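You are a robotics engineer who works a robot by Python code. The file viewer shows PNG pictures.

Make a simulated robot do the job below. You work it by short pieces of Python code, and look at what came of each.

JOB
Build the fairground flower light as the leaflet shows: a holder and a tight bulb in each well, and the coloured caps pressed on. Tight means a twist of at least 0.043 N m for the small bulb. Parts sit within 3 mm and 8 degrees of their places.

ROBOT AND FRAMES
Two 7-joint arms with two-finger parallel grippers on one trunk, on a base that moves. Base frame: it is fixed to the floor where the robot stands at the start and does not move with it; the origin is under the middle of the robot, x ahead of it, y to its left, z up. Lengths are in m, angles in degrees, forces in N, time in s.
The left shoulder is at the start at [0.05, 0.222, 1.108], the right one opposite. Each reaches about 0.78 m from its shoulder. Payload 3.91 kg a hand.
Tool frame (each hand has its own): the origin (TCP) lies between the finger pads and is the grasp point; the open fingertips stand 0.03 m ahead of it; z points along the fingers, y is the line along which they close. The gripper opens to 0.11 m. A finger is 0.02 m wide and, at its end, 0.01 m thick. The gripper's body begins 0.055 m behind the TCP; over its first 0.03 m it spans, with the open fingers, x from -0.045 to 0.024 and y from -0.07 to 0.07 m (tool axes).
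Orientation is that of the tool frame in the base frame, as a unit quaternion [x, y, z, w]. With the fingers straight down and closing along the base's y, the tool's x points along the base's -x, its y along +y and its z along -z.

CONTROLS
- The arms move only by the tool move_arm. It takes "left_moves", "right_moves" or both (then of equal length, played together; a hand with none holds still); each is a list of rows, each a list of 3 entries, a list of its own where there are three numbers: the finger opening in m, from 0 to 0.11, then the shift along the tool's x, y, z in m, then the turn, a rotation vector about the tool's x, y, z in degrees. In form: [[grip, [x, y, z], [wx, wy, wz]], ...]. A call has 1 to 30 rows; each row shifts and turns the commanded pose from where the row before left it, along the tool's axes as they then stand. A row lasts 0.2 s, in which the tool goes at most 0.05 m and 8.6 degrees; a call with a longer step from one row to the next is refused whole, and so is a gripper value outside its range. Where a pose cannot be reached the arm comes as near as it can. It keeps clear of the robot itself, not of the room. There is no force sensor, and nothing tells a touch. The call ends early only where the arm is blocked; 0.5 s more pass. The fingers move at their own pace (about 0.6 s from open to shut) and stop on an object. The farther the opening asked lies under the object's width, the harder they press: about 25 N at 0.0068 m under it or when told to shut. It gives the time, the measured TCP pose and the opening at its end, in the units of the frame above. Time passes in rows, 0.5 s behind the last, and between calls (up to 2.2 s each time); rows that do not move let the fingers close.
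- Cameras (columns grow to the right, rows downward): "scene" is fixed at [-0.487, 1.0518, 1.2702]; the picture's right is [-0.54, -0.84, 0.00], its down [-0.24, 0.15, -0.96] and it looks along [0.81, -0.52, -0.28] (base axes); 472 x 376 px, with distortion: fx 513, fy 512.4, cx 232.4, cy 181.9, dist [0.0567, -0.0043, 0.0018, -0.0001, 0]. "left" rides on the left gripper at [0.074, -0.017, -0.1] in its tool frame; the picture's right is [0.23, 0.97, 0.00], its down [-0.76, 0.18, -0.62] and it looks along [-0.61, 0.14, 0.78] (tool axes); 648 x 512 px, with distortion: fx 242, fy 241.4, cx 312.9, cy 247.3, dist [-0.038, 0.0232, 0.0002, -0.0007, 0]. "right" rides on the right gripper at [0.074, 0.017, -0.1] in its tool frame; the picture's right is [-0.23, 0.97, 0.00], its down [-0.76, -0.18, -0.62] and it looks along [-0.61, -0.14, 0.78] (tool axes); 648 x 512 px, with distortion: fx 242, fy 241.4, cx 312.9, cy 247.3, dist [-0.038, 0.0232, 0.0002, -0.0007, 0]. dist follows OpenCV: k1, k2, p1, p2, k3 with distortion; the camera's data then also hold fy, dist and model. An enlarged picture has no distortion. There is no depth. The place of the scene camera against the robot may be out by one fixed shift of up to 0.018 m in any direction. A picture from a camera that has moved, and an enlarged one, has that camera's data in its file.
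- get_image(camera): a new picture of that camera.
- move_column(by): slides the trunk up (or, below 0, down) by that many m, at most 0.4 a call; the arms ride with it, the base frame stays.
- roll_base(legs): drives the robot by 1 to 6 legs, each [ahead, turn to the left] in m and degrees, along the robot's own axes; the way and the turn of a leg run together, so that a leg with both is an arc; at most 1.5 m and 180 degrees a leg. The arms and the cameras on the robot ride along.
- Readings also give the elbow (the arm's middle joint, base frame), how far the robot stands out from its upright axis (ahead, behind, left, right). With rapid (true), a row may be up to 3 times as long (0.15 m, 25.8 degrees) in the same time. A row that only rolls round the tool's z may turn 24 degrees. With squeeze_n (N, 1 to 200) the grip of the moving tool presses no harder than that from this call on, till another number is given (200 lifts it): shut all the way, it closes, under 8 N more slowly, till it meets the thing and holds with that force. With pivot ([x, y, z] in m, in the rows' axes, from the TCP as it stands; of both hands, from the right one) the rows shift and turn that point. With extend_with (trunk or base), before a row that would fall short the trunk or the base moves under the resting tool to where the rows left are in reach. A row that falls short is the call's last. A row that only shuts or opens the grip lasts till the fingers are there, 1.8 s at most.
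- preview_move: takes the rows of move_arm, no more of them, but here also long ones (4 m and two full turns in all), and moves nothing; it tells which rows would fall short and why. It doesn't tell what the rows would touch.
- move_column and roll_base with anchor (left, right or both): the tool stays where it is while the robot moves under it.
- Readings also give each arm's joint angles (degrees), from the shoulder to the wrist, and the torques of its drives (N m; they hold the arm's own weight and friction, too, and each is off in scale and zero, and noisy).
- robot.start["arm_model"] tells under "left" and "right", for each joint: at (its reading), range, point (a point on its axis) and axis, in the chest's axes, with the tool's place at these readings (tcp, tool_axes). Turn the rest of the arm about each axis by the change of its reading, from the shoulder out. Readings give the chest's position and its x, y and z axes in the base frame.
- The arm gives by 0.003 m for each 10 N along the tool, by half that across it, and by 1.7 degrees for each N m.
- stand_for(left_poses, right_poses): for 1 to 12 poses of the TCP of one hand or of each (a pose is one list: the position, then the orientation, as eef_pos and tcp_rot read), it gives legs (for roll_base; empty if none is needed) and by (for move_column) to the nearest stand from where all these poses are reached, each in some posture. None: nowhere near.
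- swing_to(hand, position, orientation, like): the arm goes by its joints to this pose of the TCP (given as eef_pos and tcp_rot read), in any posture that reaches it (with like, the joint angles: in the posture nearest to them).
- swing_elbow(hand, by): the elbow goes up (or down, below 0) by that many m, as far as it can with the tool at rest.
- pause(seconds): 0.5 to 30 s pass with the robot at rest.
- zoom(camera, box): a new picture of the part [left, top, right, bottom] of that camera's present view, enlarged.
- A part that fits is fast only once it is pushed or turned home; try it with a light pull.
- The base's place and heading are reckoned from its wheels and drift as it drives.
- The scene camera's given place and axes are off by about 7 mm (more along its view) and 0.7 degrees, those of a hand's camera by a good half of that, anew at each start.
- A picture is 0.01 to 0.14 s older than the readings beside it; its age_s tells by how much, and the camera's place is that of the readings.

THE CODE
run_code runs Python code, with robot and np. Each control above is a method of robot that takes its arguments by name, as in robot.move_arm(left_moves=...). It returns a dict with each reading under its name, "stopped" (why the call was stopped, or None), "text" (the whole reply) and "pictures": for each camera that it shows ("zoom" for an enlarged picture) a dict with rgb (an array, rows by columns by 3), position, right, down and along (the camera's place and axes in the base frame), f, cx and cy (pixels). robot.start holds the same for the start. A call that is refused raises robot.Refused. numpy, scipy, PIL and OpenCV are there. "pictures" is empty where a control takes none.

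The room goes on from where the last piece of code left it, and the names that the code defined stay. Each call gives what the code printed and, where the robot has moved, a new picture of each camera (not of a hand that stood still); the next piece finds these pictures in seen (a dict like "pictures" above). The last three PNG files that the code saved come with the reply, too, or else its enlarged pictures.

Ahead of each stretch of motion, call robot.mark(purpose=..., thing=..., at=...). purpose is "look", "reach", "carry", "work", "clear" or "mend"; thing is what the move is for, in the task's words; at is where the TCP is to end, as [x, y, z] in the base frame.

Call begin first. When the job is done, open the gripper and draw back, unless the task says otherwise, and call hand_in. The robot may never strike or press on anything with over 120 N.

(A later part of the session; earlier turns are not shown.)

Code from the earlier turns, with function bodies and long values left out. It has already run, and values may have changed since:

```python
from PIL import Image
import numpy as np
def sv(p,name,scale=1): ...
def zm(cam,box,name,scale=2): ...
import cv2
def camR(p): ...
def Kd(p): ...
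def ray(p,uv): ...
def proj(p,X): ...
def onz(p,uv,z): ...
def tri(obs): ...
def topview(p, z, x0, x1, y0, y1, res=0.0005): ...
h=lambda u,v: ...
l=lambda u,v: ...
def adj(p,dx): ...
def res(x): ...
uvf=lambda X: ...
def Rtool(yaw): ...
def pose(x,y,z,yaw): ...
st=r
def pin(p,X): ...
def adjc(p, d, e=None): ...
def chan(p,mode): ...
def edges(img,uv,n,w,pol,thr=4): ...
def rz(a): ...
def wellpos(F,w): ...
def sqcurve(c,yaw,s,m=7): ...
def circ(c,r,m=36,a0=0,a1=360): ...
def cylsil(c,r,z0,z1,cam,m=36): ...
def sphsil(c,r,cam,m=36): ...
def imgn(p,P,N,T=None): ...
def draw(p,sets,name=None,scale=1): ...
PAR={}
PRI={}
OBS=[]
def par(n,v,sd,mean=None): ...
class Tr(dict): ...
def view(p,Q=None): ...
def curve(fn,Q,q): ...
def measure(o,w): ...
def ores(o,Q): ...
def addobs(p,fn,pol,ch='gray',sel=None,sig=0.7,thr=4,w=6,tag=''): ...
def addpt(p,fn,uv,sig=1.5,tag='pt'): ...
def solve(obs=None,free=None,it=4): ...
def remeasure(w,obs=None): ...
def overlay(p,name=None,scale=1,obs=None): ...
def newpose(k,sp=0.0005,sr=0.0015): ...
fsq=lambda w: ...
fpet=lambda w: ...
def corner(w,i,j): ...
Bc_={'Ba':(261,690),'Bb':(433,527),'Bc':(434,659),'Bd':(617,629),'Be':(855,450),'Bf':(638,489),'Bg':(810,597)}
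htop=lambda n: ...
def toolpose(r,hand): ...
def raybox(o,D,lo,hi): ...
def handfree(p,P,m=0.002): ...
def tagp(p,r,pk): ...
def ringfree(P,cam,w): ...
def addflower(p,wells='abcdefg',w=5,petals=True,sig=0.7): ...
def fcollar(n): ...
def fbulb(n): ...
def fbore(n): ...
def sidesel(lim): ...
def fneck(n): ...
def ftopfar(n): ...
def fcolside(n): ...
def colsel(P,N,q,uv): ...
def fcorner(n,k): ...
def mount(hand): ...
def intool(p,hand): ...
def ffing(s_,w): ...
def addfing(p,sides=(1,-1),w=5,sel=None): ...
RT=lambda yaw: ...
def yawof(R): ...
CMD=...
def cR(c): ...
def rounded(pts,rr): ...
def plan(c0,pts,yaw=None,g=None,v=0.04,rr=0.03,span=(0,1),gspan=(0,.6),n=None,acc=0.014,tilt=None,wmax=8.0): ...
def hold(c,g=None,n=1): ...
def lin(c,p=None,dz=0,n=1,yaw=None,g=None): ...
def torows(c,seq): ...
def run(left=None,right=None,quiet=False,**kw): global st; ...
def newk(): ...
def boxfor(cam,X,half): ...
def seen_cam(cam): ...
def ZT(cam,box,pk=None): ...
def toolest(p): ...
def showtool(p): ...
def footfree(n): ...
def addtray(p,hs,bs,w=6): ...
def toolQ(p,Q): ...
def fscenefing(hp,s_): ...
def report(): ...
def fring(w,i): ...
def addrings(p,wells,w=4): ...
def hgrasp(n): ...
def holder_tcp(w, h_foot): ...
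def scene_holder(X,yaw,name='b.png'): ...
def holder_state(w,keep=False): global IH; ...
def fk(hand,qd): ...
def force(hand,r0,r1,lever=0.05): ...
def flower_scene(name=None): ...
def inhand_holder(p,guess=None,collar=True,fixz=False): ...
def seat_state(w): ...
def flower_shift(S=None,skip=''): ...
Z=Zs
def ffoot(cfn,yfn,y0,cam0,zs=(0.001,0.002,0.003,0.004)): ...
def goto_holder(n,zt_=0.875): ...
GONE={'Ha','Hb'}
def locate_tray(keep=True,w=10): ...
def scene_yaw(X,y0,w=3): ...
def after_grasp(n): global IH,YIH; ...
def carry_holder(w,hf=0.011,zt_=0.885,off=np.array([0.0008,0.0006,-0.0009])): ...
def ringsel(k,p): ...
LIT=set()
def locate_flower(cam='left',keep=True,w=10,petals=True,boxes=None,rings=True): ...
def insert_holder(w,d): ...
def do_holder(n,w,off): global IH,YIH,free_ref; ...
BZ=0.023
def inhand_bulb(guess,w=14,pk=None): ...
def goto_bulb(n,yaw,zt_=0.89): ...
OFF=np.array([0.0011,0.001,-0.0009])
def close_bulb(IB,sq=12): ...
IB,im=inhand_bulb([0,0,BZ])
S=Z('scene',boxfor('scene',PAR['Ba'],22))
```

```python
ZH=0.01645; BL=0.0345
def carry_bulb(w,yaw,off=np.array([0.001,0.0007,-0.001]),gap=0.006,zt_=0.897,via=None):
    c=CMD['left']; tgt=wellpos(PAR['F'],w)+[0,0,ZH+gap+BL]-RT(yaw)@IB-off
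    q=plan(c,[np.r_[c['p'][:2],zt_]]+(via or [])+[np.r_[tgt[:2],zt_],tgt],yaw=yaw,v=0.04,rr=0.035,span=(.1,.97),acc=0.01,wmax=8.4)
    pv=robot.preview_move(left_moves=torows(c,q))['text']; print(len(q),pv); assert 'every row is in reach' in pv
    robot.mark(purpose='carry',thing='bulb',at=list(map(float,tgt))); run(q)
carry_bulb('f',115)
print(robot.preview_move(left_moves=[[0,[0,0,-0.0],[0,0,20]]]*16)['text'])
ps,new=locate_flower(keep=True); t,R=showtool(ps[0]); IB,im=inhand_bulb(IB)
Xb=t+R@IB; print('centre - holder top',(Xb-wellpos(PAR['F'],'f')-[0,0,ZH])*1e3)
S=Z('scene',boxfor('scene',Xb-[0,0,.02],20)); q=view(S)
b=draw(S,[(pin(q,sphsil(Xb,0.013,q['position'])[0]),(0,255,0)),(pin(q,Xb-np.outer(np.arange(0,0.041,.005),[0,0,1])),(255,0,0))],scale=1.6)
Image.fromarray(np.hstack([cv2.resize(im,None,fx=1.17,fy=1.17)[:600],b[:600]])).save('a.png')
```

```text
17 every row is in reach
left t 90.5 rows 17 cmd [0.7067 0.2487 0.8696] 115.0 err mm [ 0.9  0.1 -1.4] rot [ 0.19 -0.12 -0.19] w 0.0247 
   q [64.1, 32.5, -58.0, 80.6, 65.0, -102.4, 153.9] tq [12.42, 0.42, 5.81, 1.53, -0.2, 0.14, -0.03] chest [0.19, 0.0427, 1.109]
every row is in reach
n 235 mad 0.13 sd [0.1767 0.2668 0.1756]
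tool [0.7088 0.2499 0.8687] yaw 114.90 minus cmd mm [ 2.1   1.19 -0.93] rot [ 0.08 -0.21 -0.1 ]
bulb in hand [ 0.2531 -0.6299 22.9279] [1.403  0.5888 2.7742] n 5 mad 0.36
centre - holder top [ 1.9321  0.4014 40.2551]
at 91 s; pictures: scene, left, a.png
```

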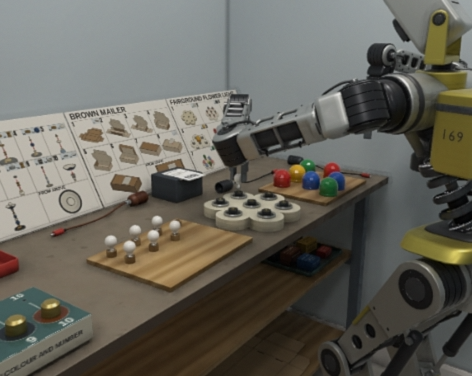

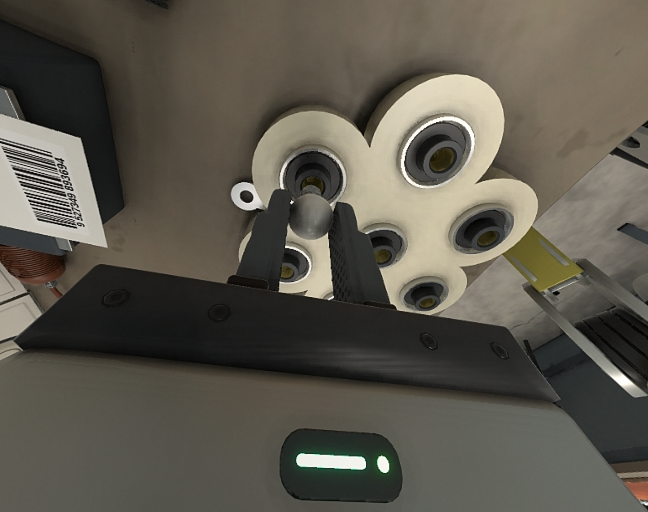

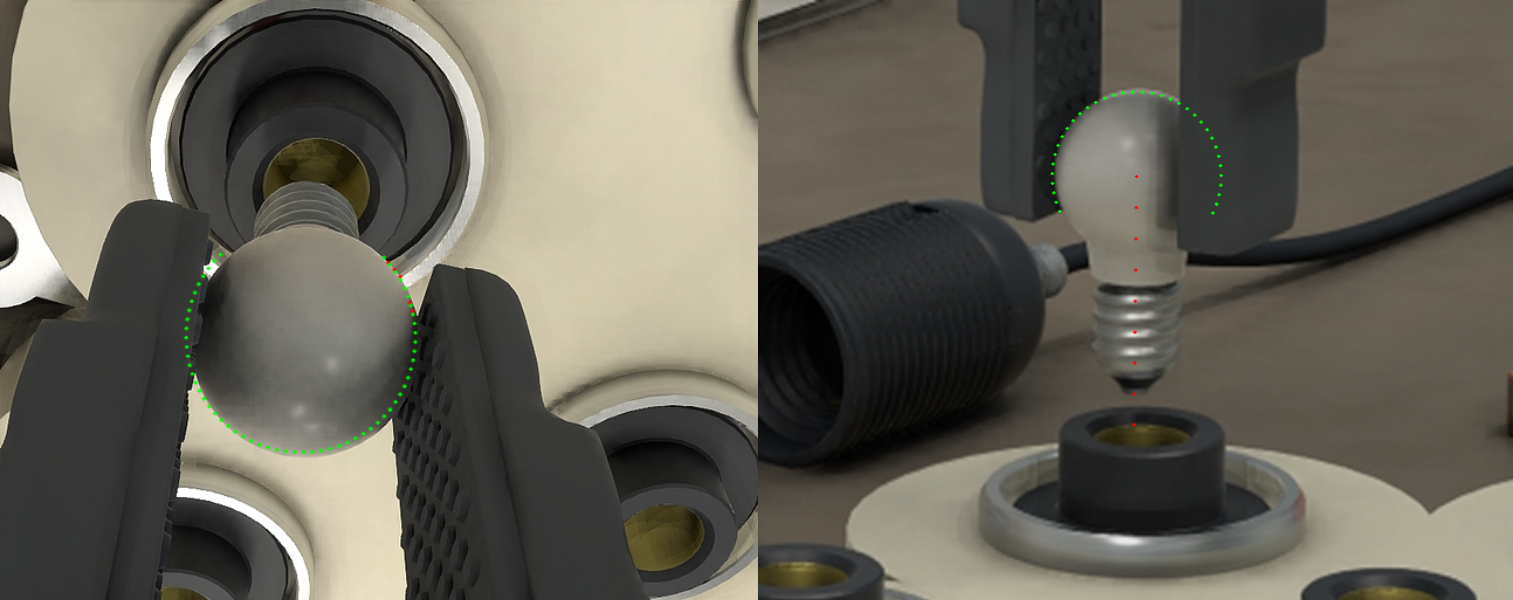

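```python
def inhand_bulb(guess,w=14,pk=None,held=False,quiet=False):
    C=ZT('left',[250,150,400,268],pk); q=intool(C,'left'); par('ib',guess,[.004,.004,.003] if not held else [.001,.0001,.001]); n0=len(OBS)
    if held: PRI['ib'][0][1]=0
    def f(Q,c):
        ctr=Q['ib']; r=Q['rb'][0]; v=ctr-c; D=np.linalg.norm(v); v=v/D; up=np.array([0,0,-1.])+v[2]*v; up/=np.linalg.norm(up); sd=np.cross(v,up)
        a=np.radians(np.linspace(-150,150,70)); N=np.cos(a)[:,None]*up+np.sin(a)[:,None]*sd
        return ctr-v*r*r/D+N*r*np.sqrt(1-r*r/D/D),N,np.cross(v,N)
    q['tool']=(np.zeros(3),np.eye(3))
    o=addobs(q,f,0,ch='gray',w=w,thr=4,sel=lambda P,N,qq,uv:handfree(dict(q,position=qq['position']),P,m=0.0012)); del OBS[n0:]
    o['sig']=3; solve([o],free={'ib'}); o['sig']=.7; remeasure(4,[o]); solve([o],free={'ib'}); remeasure(2.5,[o]); sd=solve([o],free={'ib'})
    if not quiet: print('bulb in hand',PAR['ib']*1e3,sd['ib']*1e3,'n',o['ok'].sum(),'mad %.2f'%np.median(np.abs(ores(o,PAR)*.7)))
    return PAR['ib'].copy(),overlay(q,obs=[o])
def bulb_state(w,name='a.png',keep=False,held=True):
    global IB
    ps,new=locate_flower(keep=keep); t,R=showtool(ps[0]); IB,im=inhand_bulb(IB,w=7,held=held)
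    Xb=t+R@IB; d=Xb-wellpos(PAR['F'],w)-[0,0,ZH]; print('centre - holder top',d*1e3)
    S=Z('scene',boxfor('scene',Xb-[0,0,.012],20)); q=view(S)
    b=draw(S,[(pin(q,sphsil(Xb,0.013,q['position'],12)[0]),(0,255,0))],scale=1.2)
    if name: Image.fromarray(np.hstack([im[:450,60:480],b[:450,70:500]])).save(name)
    return d
IB=np.array([-0.00017,0,0.0226]); d=bulb_state('f',name=None); free_ref=st
c=CMD['left']; xy=c['p'][:2]-d[:2]*0.8; z0=c['p'][2]-d[2]
q=lin(c,np.r_[xy,z0+0.035]); q+=lin(q[-1],np.r_[xy,z0+0.026],n=4)
robot.mark(purpose='carry',thing='bulb',at=list(map(float,q[-1]['p']))); run(q)
d=bulb_state('f'); force('left',free_ref,st);
```

```text
n 235 mad 0.13 sd [0.1767 0.2668 0.1757]
tool [0.7088 0.2499 0.8687] yaw 114.90 minus cmd mm [ 2.1   1.19 -0.92] rot [ 0.09 -0.21 -0.1 ]
bulb in hand [-0.1801  0.0178 22.7325] [0.0919 0.0362 0.1412] n 39 mad 0.10
centre - holder top [ 1.1656  0.5223 40.4494]
left t 92.0 rows 5 cmd [0.7057 0.2483 0.8552] 115.0 err mm [ 0.9 -0.8 -1. ] rot [ 0.25 -0.03 -0.19] w 0.0247 
   q [62.6, 32.2, -58.4, 80.4, 64.1, -100.9, 153.8] tq [13.15, 0.05, 6.02, 1.66, -0.07, 0.15, -0.01] chest [0.1901, 0.0427, 1.1089]
n 218 mad 0.15 sd [0.158  0.2535 0.1614]
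tool [0.7075 0.2481 0.8539] yaw 114.86 minus cmd mm [ 1.74 -0.24 -1.33] rot [ 0.1  -0.13 -0.14]
bulb in hand [-0.1933  0.0281 22.7623] [0.0924 0.0365 0.1419] n 39 mad 0.15
centre - holder top [-0.1677 -1.3159 25.5646]
force on tool [ 0.2791  0.4213 -1.2048] resid [ 0.2512 -0.1185 -0.082  -0.1374  0.0121 -0.0016  0.02  ]
at 92 s; pictures: scene, left, a.png
```

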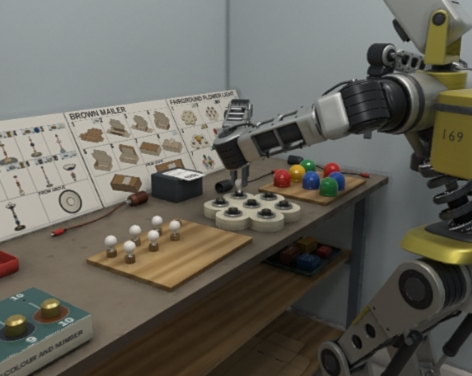

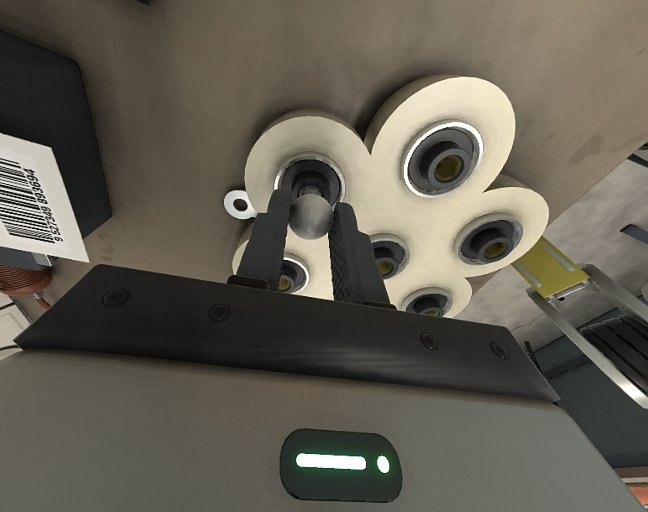

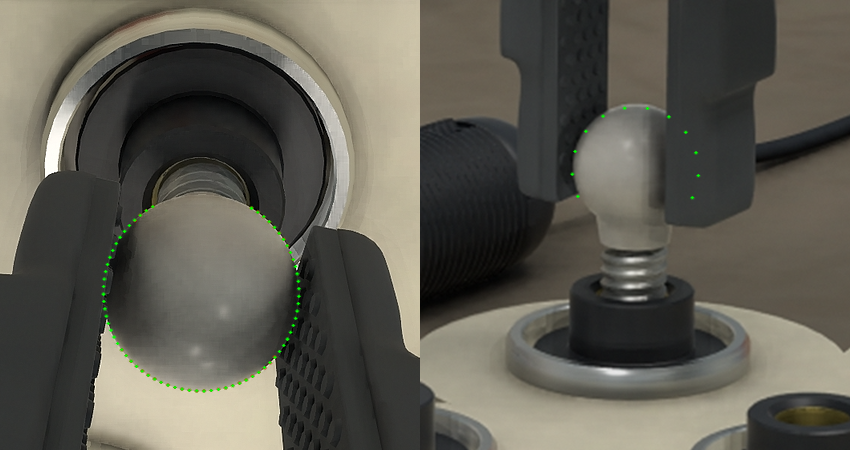

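```python
c=CMD['left']; q=lin(c,c['p']+[0.0001,0.0010,-0.001]); q+=lin(q[-1],dz=-0.005,n=3)
robot.mark(purpose='carry',thing='bulb',at=list(map(float,q[-1]['p']))); run(q)
d=bulb_state('f'); force('left',free_ref,st);
```

```text
left t 92.9 rows 4 cmd [0.7058 0.2493 0.8492] 115.0 err mm [ 0.3 -0.   3.4] rot [ 0.04 -0.16 -0.25] w 0.0247 
   q [62.3, 32.5, -58.3, 80.3, 64.0, -100.5, 153.4] tq [9.3, -0.11, 4.53, 0.57, -0.29, 0.5, -0.03] chest [0.1877, 0.0433, 1.1094]
n 215 mad 0.14 sd [0.1577 0.2498 0.1594]
tool [0.7073 0.2497 0.8521] yaw 114.83 minus cmd mm [1.5  0.37 2.9 ] rot [-0.12 -0.22 -0.17]
bulb in hand [-0.1567  0.0107 22.6876] [0.0955 0.0383 0.1459] n 38 mad 0.17
centre - holder top [-0.2456  0.1849 23.868 ]
force on tool [-1.4512  0.6585  7.0517] resid [-0.2619 -0.2486  0.3138 -0.1317  0.0007 -0.0096  0.    ]
at 93 s; pictures: scene, a.png
```

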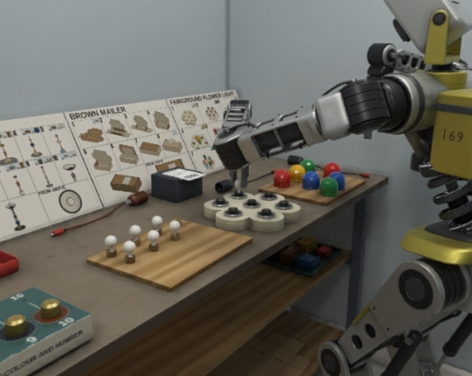

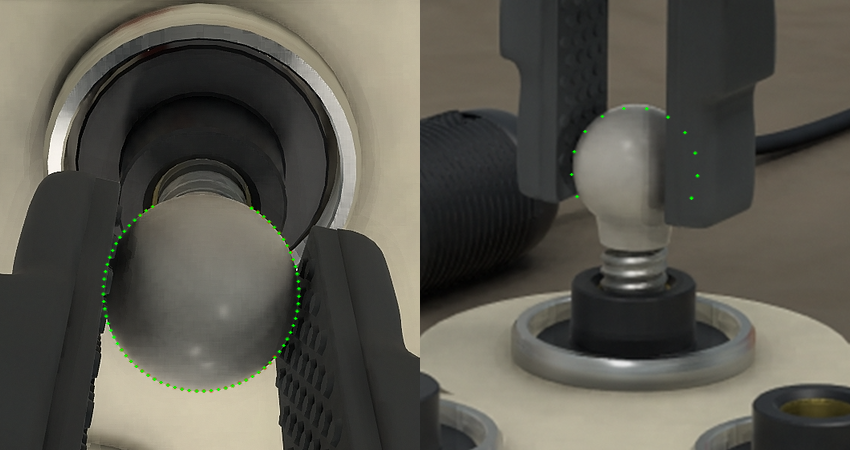

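```python
def roll(c,deg,step=20,g=None):
    n=int(np.ceil(abs(deg)/step)); return lin(c,yaw=c['yaw']+deg,n=n,g=g)
robot.mark(purpose='work',thing='bulb',at=list(map(float,CMD['left']['p'])))
run(roll(CMD['left'],-160))
d=bulb_state('f'); force('left',free_ref,st);
```

```text
left t 95.0 rows 8 cmd [0.7058 0.2493 0.8492] -45.0 err mm [1.1 0.3 3.1] rot [-0.11  0.04 -0.18] w 0.0247 
   q [71.4, 35.6, -73.2, 79.8, 74.3, -92.8, -3.7] tq [10.94, -0.06, 4.83, 0.3, -0.23, 0.3, -0.02] chest [0.1877, 0.0428, 1.1079]
n 255 mad 0.24 sd [0.2114 0.1521 0.0947]
tool [0.7078 0.2496 0.8509] yaw -44.88 minus cmd mm [1.96 0.33 1.74] rot [-0.28 -0.07  0.12]
bulb in hand [-0.1258  0.0099 22.4638] [0.0921 0.0361 0.1432] n 39 mad 0.19
centre - holder top [ 0.325  -0.143  22.9375]
force on tool [-0.831   0.1022  4.4381] resid [ 0.3491 -0.4675  0.1355 -0.8072  0.0863 -0.0052  0.01  ]
at 95 s; pictures: scene, left, a.png
```

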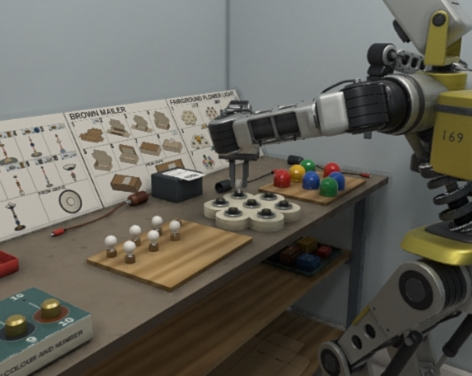

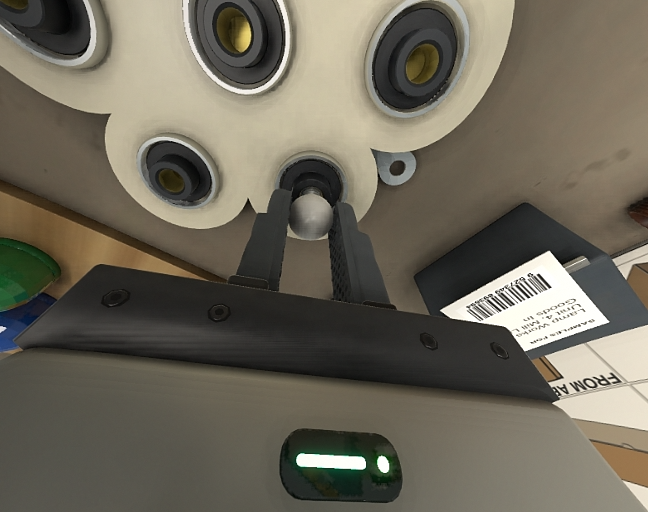

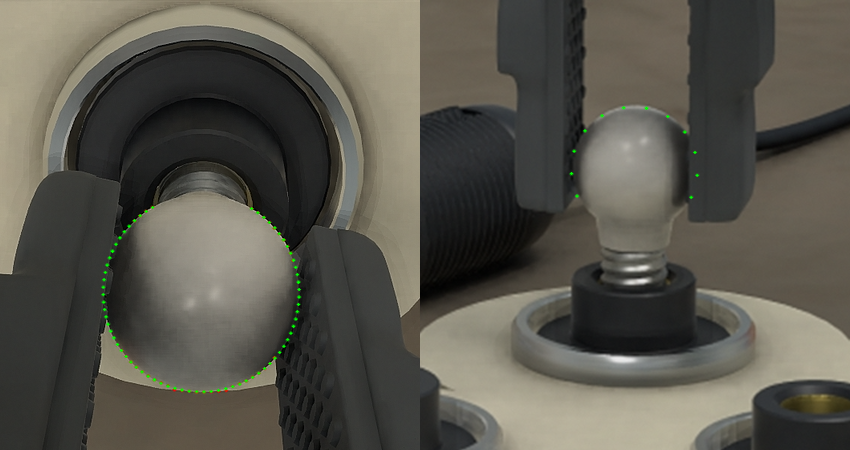

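```python
run(roll(CMD['left'],-158))
d=bulb_state('f'); force('left',free_ref,st);
```

```text
left t 96.9 rows 8 cmd [0.7058 0.2493 0.8492] -203.0 err mm [ 1.2 -1.1  1.8] rot [ 0.05  0.22 -0.18] w 0.0247 
   q [76.8, 36.5, -82.0, 79.8, 79.7, -88.4, -160.7] tq [11.63, 0.43, 5.33, 0.1, -0.2, 0.29, -0.03] chest [0.1885, 0.0435, 1.1072]
n 210 mad 0.17 sd [0.2296 0.1806 0.1858]
tool [0.7079 0.2493 0.8497] yaw 157.00 minus cmd mm [ 2.1  -0.02  0.52] rot [ 0.04  0.01 -0.  ]
bulb in hand [-0.29    0.0729 22.8256] [0.0926 0.0367 0.1437] n 39 mad 0.22
centre - holder top [ 0.0406 -0.2346 21.3469]
force on tool [-0.8453 -0.0937  2.7395] resid [ 0.234  -0.0677  0.1824 -1.1392  0.1559  0.0137 -0.    ]
at 97 s; pictures: scene, left, a.png
```

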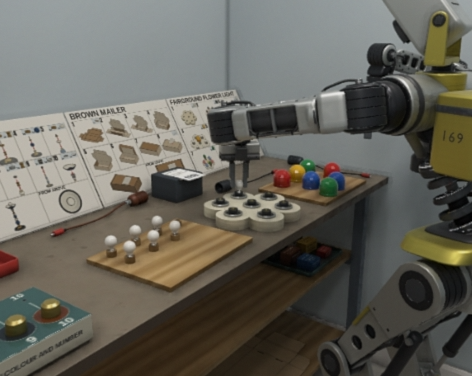

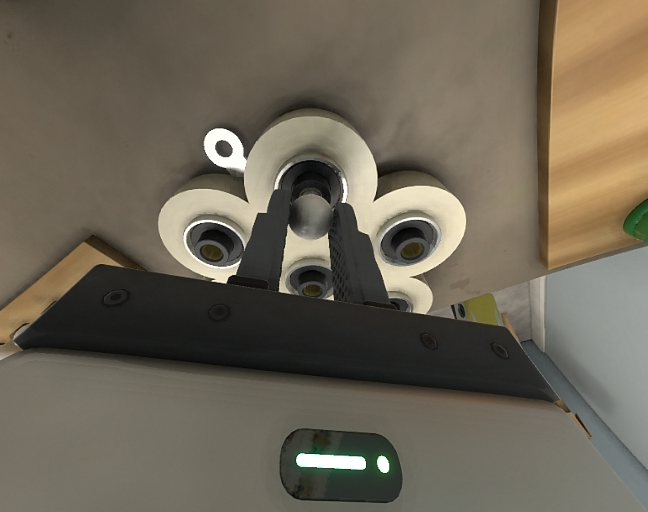

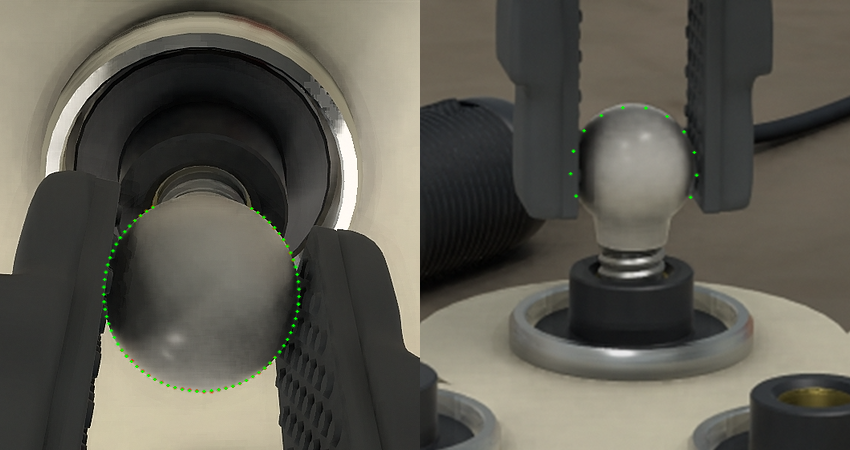

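```python
def regrip(deg):
    c=CMD['left']; robot.mark(purpose='work',thing='bulb',at=list(map(float,c['p'])))
    q=hold(c,g=0.036); q+=roll(q[-1],deg,step=23); q+=hold(q[-1],g=0.0); q+=lin(q[-1],dz=-0.003); run(q,squeeze_n=12)
def tq7(): return st['left_joint torques'][6]
def bulb_h(w):
    global IB
    import io,contextlib
    with contextlib.redirect_stdout(io.StringIO()): d=bulb_state(w)
    print('   yaw %.0f q7 %.0f tq %.2f  d'%(CMD['left']['yaw'],st['left_joint angles'][6],tq7()),np.round(d*1e3,2),'ib',np.round(IB*1e3,2),'w',st['left_width']); return d
regrip(318); IB[2]-=0.0015; d=bulb_h('f')
for i in range(4):
    run(roll(CMD['left'],-60),quiet=True); d=bulb_h('f')
    if abs(tq7())>0.09: break
```

```text
left t 101.7 rows 17 cmd [0.7058 0.2493 0.8462] 115.0 err mm [1.1 0.4 1.1] rot [ 0.03  0.25 -0.09] w 0.0247 
   q [62.9, 32.6, -59.7, 79.7, 64.9, -99.6, 153.6] tq [10.83, 0.15, 5.45, 0.93, -0.27, 0.25, -0.04] chest [0.1882, 0.0436, 1.1087]
   yaw 115 q7 154 tq -0.04  d [ 0.04  0.01 21.44] ib [-0.19  0.03 20.33] w 0.0247
   yaw 55 q7 95 tq -0.04  d [ 0.13 -0.13 21.01] ib [-0.13 -0.02 20.2 ] w 0.0247
   yaw -5 q7 36 tq -0.03  d [ 0.2  -0.04 20.59] ib [-0.17  0.06 20.29] w 0.0247
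   yaw -65 q7 -24 tq -0.02  d [-0.14  0.15 20.18] ib [-0.11  0.01 20.15] w 0.0247
   yaw -125 q7 -83 tq -0.02  d [-0.03 -0.25 19.59] ib [-0.23  0.09 20.45] w 0.0247
at 106 s; pictures: scene, left, a.png
```

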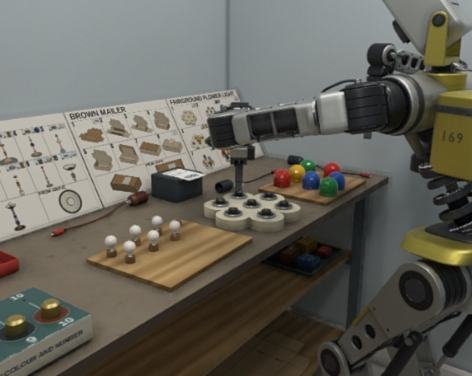

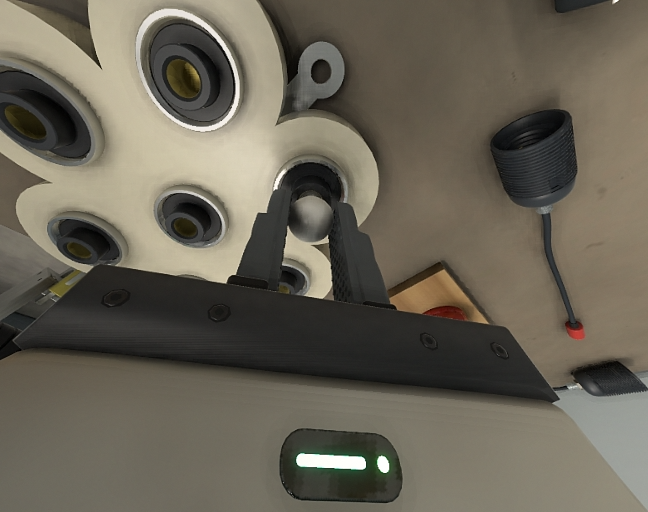

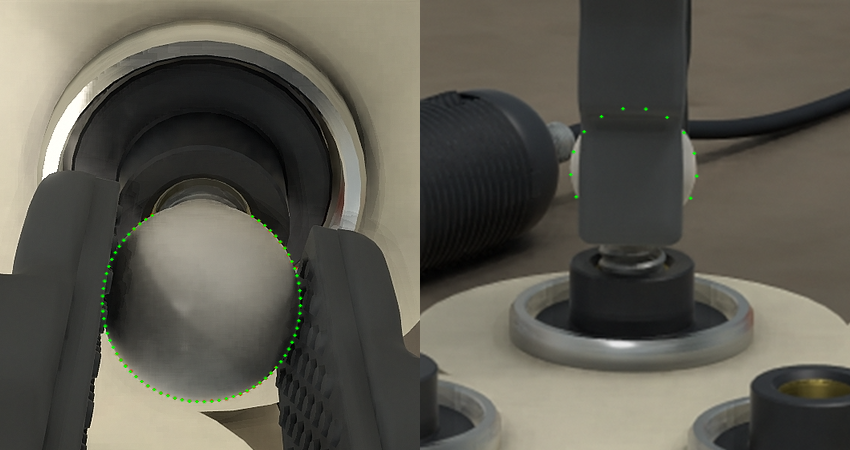

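```python
for i in range(2):
    run(roll(CMD['left'],-40),quiet=True); d=bulb_h('f')
    if abs(tq7())>0.09: break
force('left',free_ref,st);
```

```text
yaw -165 q7 -123 tq 0.02  d [ 0.04 -0.41 19.32] ib [-0.2   0.04 20.36] w 0.0247
   yaw -205 q7 -163 tq 0.02  d [-0.22 -0.4  18.91] ib [-0.29  0.08 20.57] w 0.0247
force on tool [-0.1642 -0.3196 -1.4536] resid [ 0.1382 -0.0252  0.2922 -1.2561  0.1735  0.015   0.05  ]
at 107 s; pictures: scene, left, a.png
```

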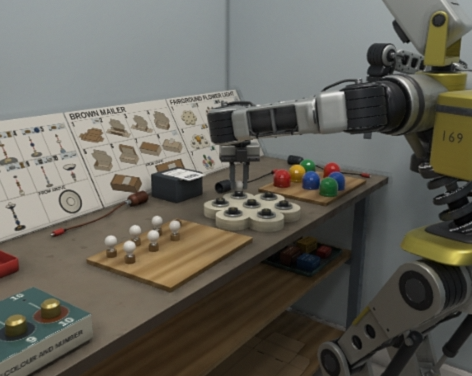

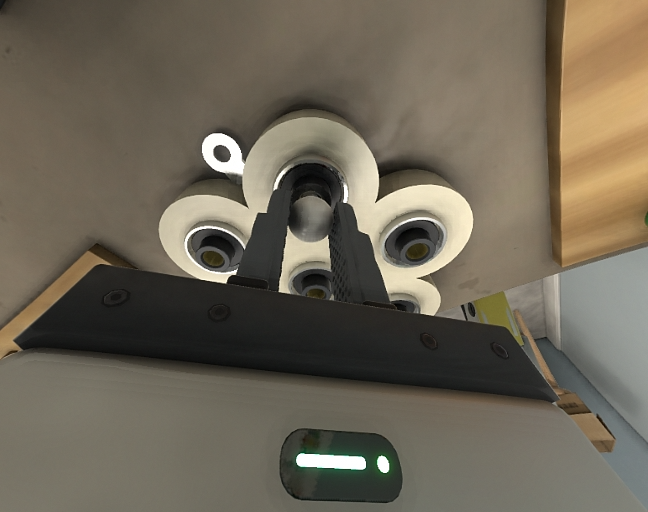

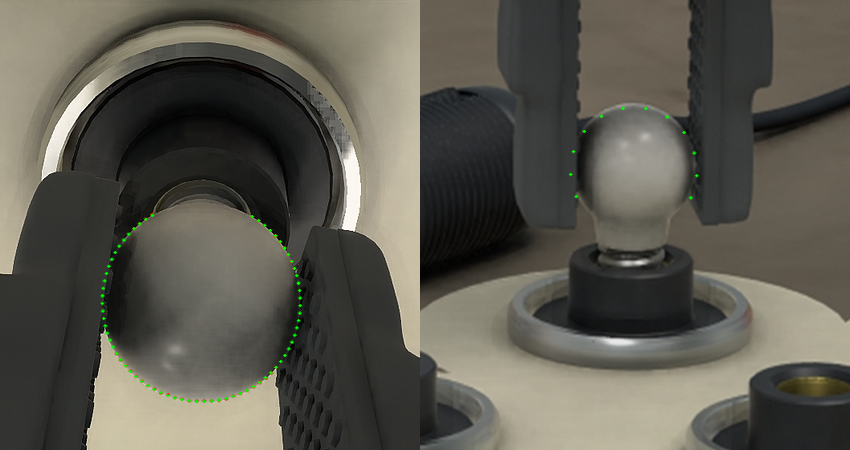

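```python
regrip(230); d=bulb_h('f')
for i in range(6):
    run(roll(CMD['left'],-30),quiet=True); d=bulb_h('f')
    if abs(tq7())>0.09: break
```

```text
left t 111.5 rows 13 cmd [0.7058 0.2493 0.8432] 25.0 err mm [ 0.6 -0.4  1.7] rot [ 0.47 -0.01 -0.18] w 0.0247 
   q [67.1, 34.5, -67.6, 79.8, 69.8, -95.3, 65.3] tq [10.0, 0.01, 5.07, 0.29, -0.27, 0.37, -0.05] chest [0.1884, 0.0446, 1.1095]
   yaw 25 q7 65 tq -0.05  d [ 0.31  0.31 19.08] ib [-1.19  0.02 20.39] w 0.0247
   yaw -5 q7 36 tq -0.04  d [ 0.71 -0.13 18.69] ib [-1.27  0.07 20.53] w 0.0247
   yaw -35 q7 6 tq -0.03  d [ 0.76 -0.35 18.56] ib [-1.24  0.07 20.46] w 0.0247
   yaw -65 q7 -24 tq -0.04  d [ 0.69 -0.27 18.52] ib [-1.15  0.   20.24] w 0.0247
   yaw -95 q7 -53 tq -0.05  d [-0.13 -0.69 18.08] ib [-1.24  0.08 20.42] w 0.0247
   yaw -125 q7 -83 tq -0.04  d [-0.21 -0.99 17.57] ib [-1.37  0.1  20.72] w 0.0247
   yaw -155 q7 -113 tq -0.03  d [-0.45 -0.89 17.4 ] ib [-1.28  0.07 20.55] w 0.0247
at 117 s; pictures: scene, left, a.png
```

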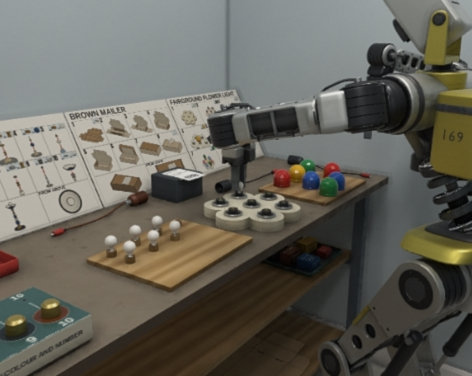

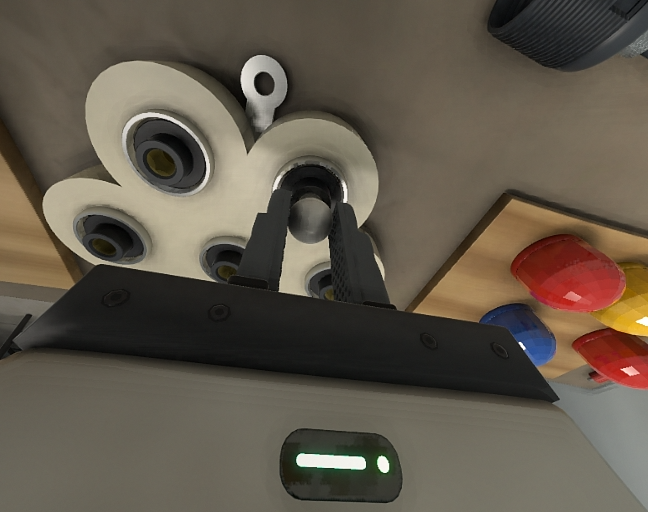

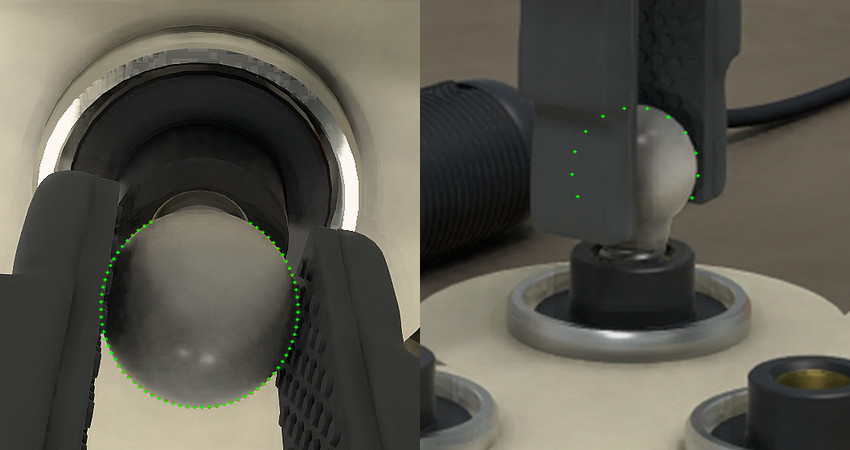

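```python
for i in range(2):
    run(roll(CMD['left'],-26),quiet=True); d=bulb_h('f')
    if abs(tq7())>0.09: break
force('left',free_ref,st);
```

```text
yaw -181 q7 -139 tq -0.04  d [-0.75 -0.82 17.24] ib [-1.33  0.06 20.68] w 0.0247
   yaw -207 q7 -165 tq -0.02  d [-1.28  0.19 17.02] ib [-1.38  0.11 20.77] w 0.0247
force on tool [ 1.9845 -0.7323  1.4158] resid [-0.0992  0.0525  0.3639 -0.8891  0.1233  0.0099  0.0101]
at 118 s; pictures: scene, left, a.png
```

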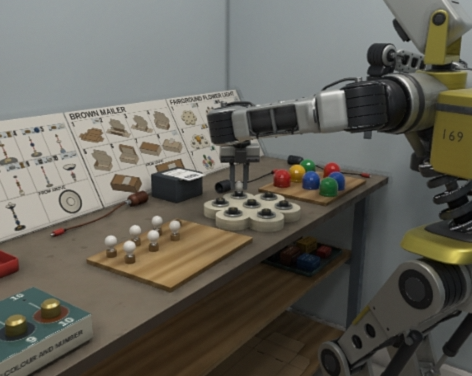

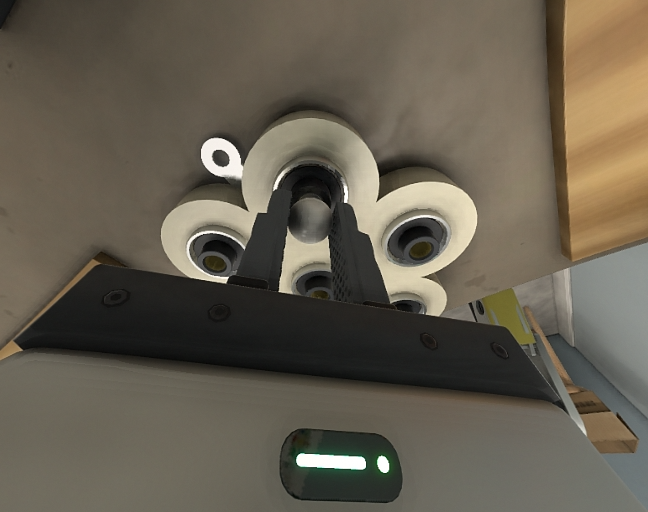

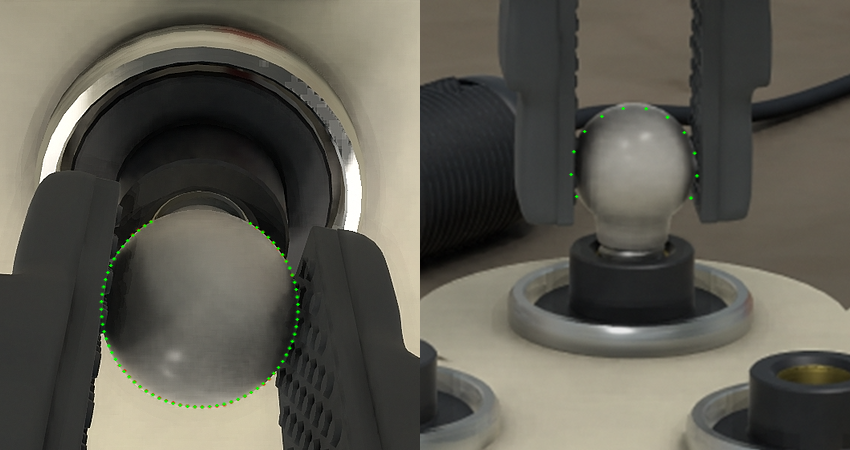

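```python
c=CMD['left']; robot.mark(purpose='work',thing='bulb',at=list(map(float,c['p'])))
q=lin(c,c['p']+[0.0007,0.0003,0.0005],g=0.036); q+=roll(q[-1],138,step=23); q+=hold(q[-1],g=0.0); q+=lin(q[-1],dz=-0.002); run(q,squeeze_n=12)
IB=np.array([0,0,0.0205]); d=bulb_h('f')
for i in range(6):
    run(roll(CMD['left'],-20),quiet=True); d=bulb_h('f')
    if abs(tq7())>0.09: break
```

```text
left t 121.6 rows 9 cmd [0.7065 0.2496 0.8417] -69.0 err mm [ 0.5 -1.   1.4] rot [-0.06 -0.09  0.19] w 0.0246 
   q [71.0, 35.6, -74.4, 79.6, 73.9, -91.2, -27.4] tq [10.86, -0.14, 5.58, 0.19, -0.27, 0.28, -0.03] chest [0.1889, 0.0434, 1.1099]
   yaw -69 q7 -27 tq -0.03  d [ 0.28  0.53 17.37] ib [ 0.9   0.01 19.81] w 0.0246
   yaw -89 q7 -47 tq -0.03  d [ 0.39  0.48 17.1 ] ib [ 0.87  0.03 19.85] w 0.0246
   yaw -109 q7 -67 tq -0.04  d [ 0.48  0.42 16.85] ib [ 0.75  0.09 20.11] w 0.0246
   yaw -129 q7 -87 tq -0.03  d [ 0.51  0.21 16.44] ib [ 0.75  0.07 20.12] w 0.0246
   yaw -149 q7 -107 tq -0.03  d [ 0.85  0.22 16.73] ib [ 0.79  0.05 20.02] w 0.0246
   yaw -169 q7 -127 tq -0.03  d [ 1.02 -0.2  16.63] ib [ 0.78  0.03 20.06] w 0.0246
   yaw -189 q7 -147 tq -0.04  d [ 0.77 -0.3  16.32] ib [ 0.73  0.06 20.19] w 0.0246
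at 126 s; pictures: scene, left, a.png
```

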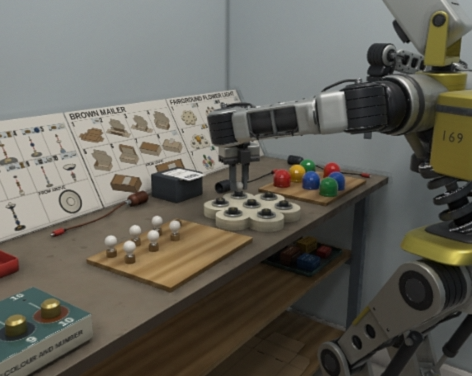

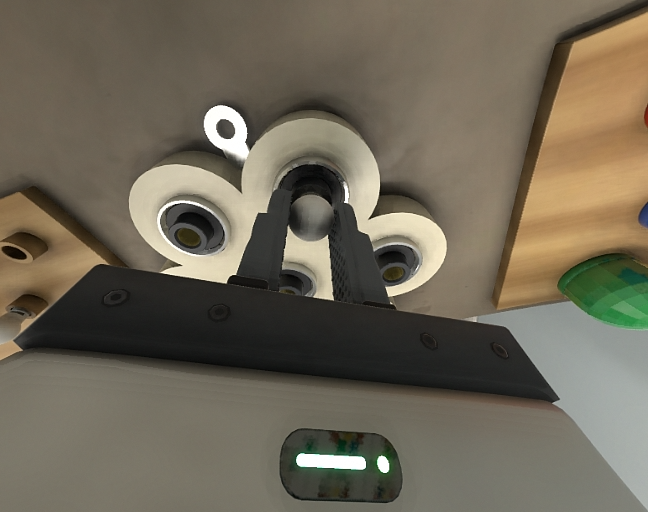

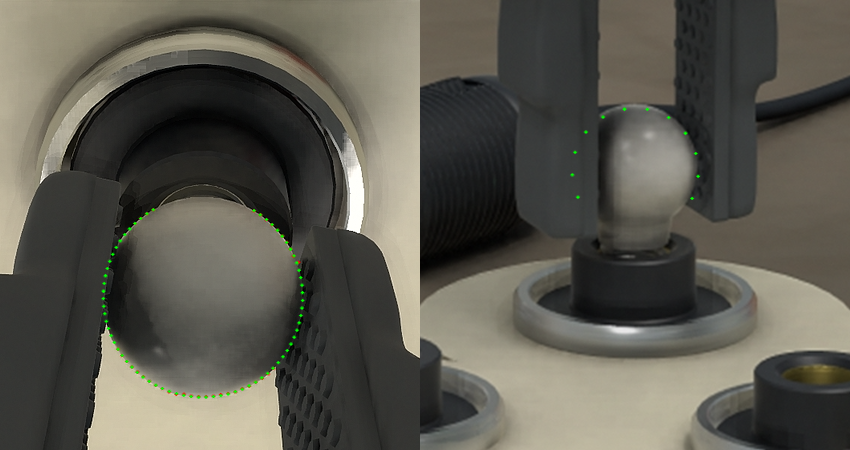

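```python
run(roll(CMD['left'],-18),quiet=True); d=bulb_h('f')
if abs(tq7())<0.07:
    c=CMD['left']
    q=lin(c,c['p']+[-0.0002,0.0002,0.001],g=0.036); q+=roll(q[-1],184,step=23); q+=hold(q[-1],g=0.0); q+=lin(q[-1],dz=-0.002); run(q,squeeze_n=12)
    IB=np.array([0,0,0.0205]); d=bulb_h('f')
    for i in range(6):
        run(roll(CMD['left'],-20),quiet=True); d=bulb_h('f')
        if abs(tq7())>0.09: break
```

```text
yaw -207 q7 -165 tq -0.03  d [ 0.51 -0.56 15.96] ib [ 0.75  0.08 20.14] w 0.0246
left t 129.6 rows 11 cmd [0.7063 0.2498 0.8407] -23.0 err mm [ 0.1 -1.1  1.1] rot [ 0.09 -0.14  0.04] w 0.0246 
   q [69.1, 35.2, -71.5, 79.7, 72.1, -92.7, 18.0] tq [10.8, -0.04, 5.46, 0.33, -0.28, 0.3, -0.03] chest [0.1879, 0.0435, 1.1092]
   yaw -23 q7 18 tq -0.03  d [ 0.63 -0.08 16.15] ib [-0.64  0.04 19.93] w 0.0246
   yaw -43 q7 -1 tq -0.03  d [ 0.62 -0.15 15.94] ib [-0.63  0.04 19.94] w 0.0245
   yaw -63 q7 -21 tq -0.03  d [ 0.58 -0.11 15.93] ib [-0.56  0.02 19.75] w 0.0245
   yaw -83 q7 -42 tq -0.07  d [ 0.6  -0.21 15.9 ] ib [-0.58  0.02 19.78] w 0.0245
   yaw -103 q7 -61 tq -0.27  d [ 0.18 -0.24 15.42] ib [-0.46  0.03 19.94] w 0.0246
at 132 s; pictures: scene, left, a.png
```

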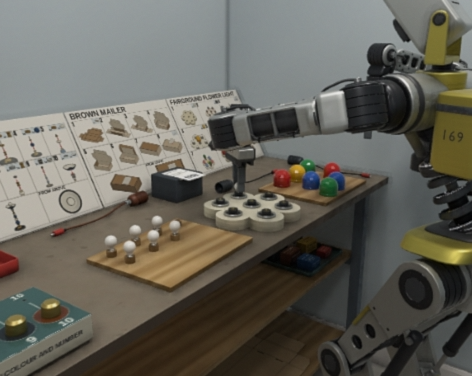

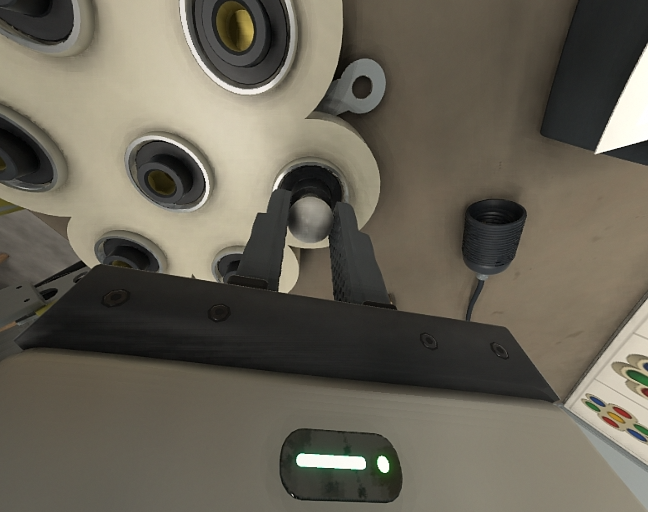

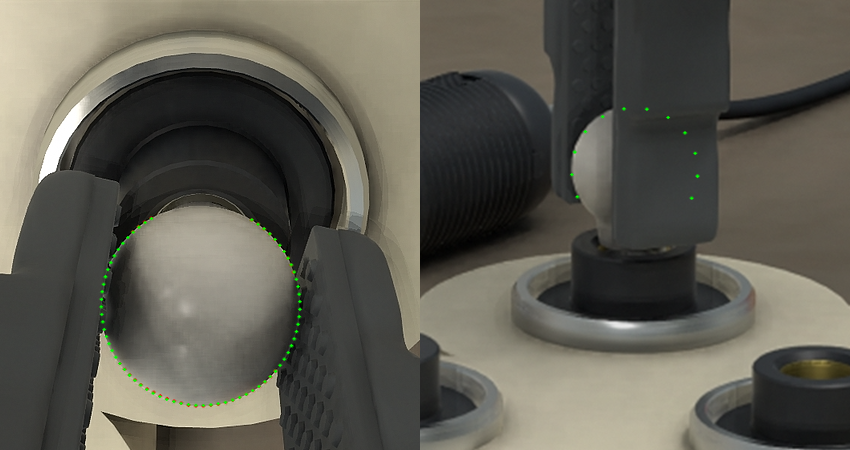

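```python
LIT.add('f'); GONE.add('Ba')
flower_shift()
goto_bulb('Bb',0,zt_=0.89)
IB,im=inhand_bulb([0,0,BZ])
S=Z('scene',boxfor('scene',wellpos(PAR['F'],'f')+[0,0,.025],20))
Image.fromarray(np.hstack([im[:450,60:480],cv2.resize(S['rgb'],None,fx=1.2,fy=1.2,interpolation=cv2.INTER_CUBIC)[:450]])).save('a.png')
```

```text
flower shift mm [ 1.4382 -0.8363] deg 0.01
left t 136.8 rows 21 cmd [0.5507 0.5324 0.8306] 0.0 err mm [ 3.7 -0.9 -1.7] rot [ 0.11  0.   -0.23] w 0.0394 
   q [56.5, 85.6, -71.1, 95.9, 85.9, -75.9, 9.9] tq [5.45, 5.51, 6.38, -0.76, -0.17, 0.11, -0.05] chest [0.1897, 0.0436, 1.1091]
bulb in hand [ 1.3293  0.2214 23.0566] [0.0667 0.0209 0.1052] n 69 mad 0.14
at 137 s; pictures: scene, left, a.png
```

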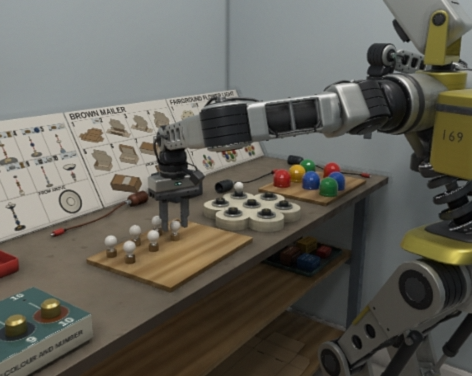

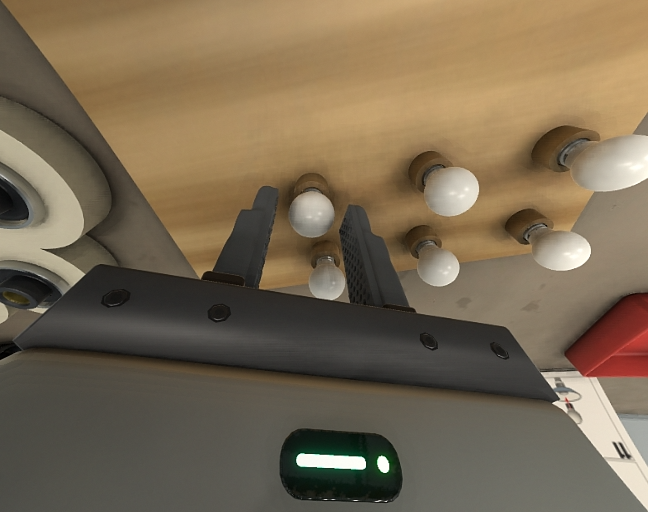

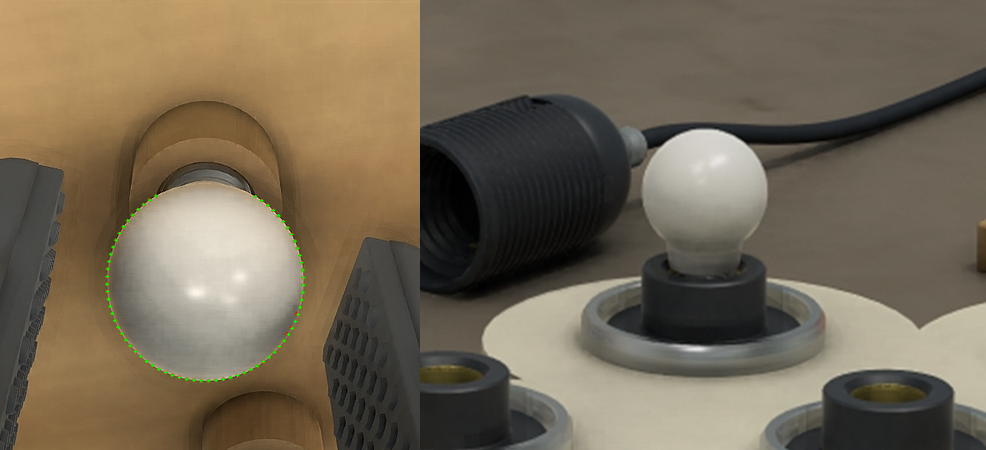

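```python
import io,contextlib
def hush(f,*a,**k):
    with contextlib.redirect_stdout(io.StringIO()): return f(*a,**k)
H0=0.0239
def pick_and_set(n,w,yaw,off):
    global IB,free_ref
    hush(close_bulb,IB); GONE.add(n); IB,im=inhand_bulb([0,0,BZ],held=True,w=10); assert 0.0235<st['left_width']<0.026,st['left_width']
    carry_bulb(w,yaw,off=off); d=hush(bulb_state,w,keep=True); print('hover',d*1e3); free_ref=st; assert np.abs(d[:2]).max()<0.003
    c=CMD['left']; xy=c['p'][:2]-d[:2]*0.5; z0=c['p'][2]-d[2]
    q=lin(c,np.r_[xy,z0+0.034]); q+=lin(q[-1],np.r_[xy,z0+0.0255],n=2); q+=lin(q[-1],np.r_[xy,z0+H0-0.003],n=2)
    robot.mark(purpose='carry',thing='bulb',at=list(map(float,q[-1]['p']))); run(q)
    d=bulb_h(w); force('left',free_ref,st); return d
d=pick_and_set('Bb','e',94,np.array([0.0016,0.0007,-0.001]))
```

```text
bulb in hand [-0.4781 -0.013  22.6641] [0.0921 0.0363 0.142 ] n 37 mad 0.12
17 every row is in reach
left t 141.9 rows 17 cmd [0.6511 0.1797 0.8697] 94.0 err mm [ 1.1 -0.5 -1.4] rot [-0.01  0.16 -0.27] w 0.0245 
   q [71.7, 33.0, -74.1, 94.7, 75.3, -96.8, 152.2] tq [11.87, -0.21, 6.42, 0.65, -0.2, 0.11, -0.04] chest [0.1885, 0.0442, 1.1057]
hover [-0.2935 -0.2912 38.943 ]
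left t 143.1 rows 5 cmd [0.6513 0.1798 0.8517] 94.0 err mm [-0.3  0.3  0.8] rot [ 0.01 -0.16 -0.27] w 0.0245 
   q [70.1, 33.2, -74.8, 94.6, 73.6, -95.0, 151.9] tq [9.63, 0.47, 5.42, 0.32, 0.22, 0.0, -0.04] chest [0.1883, 0.0441, 1.1058]
   yaw 94 q7 152 tq -0.04  d [-0.48 -0.06 23.5 ] ib [-0.82  0.09 23.46] w 0.0245
force on tool [1.5338 0.2465 3.7079] resid [-0.242   0.8171  0.3597 -0.3456  0.0744  0.0338 -0.0001]
at 143 s; pictures: scene, left, a.png
```

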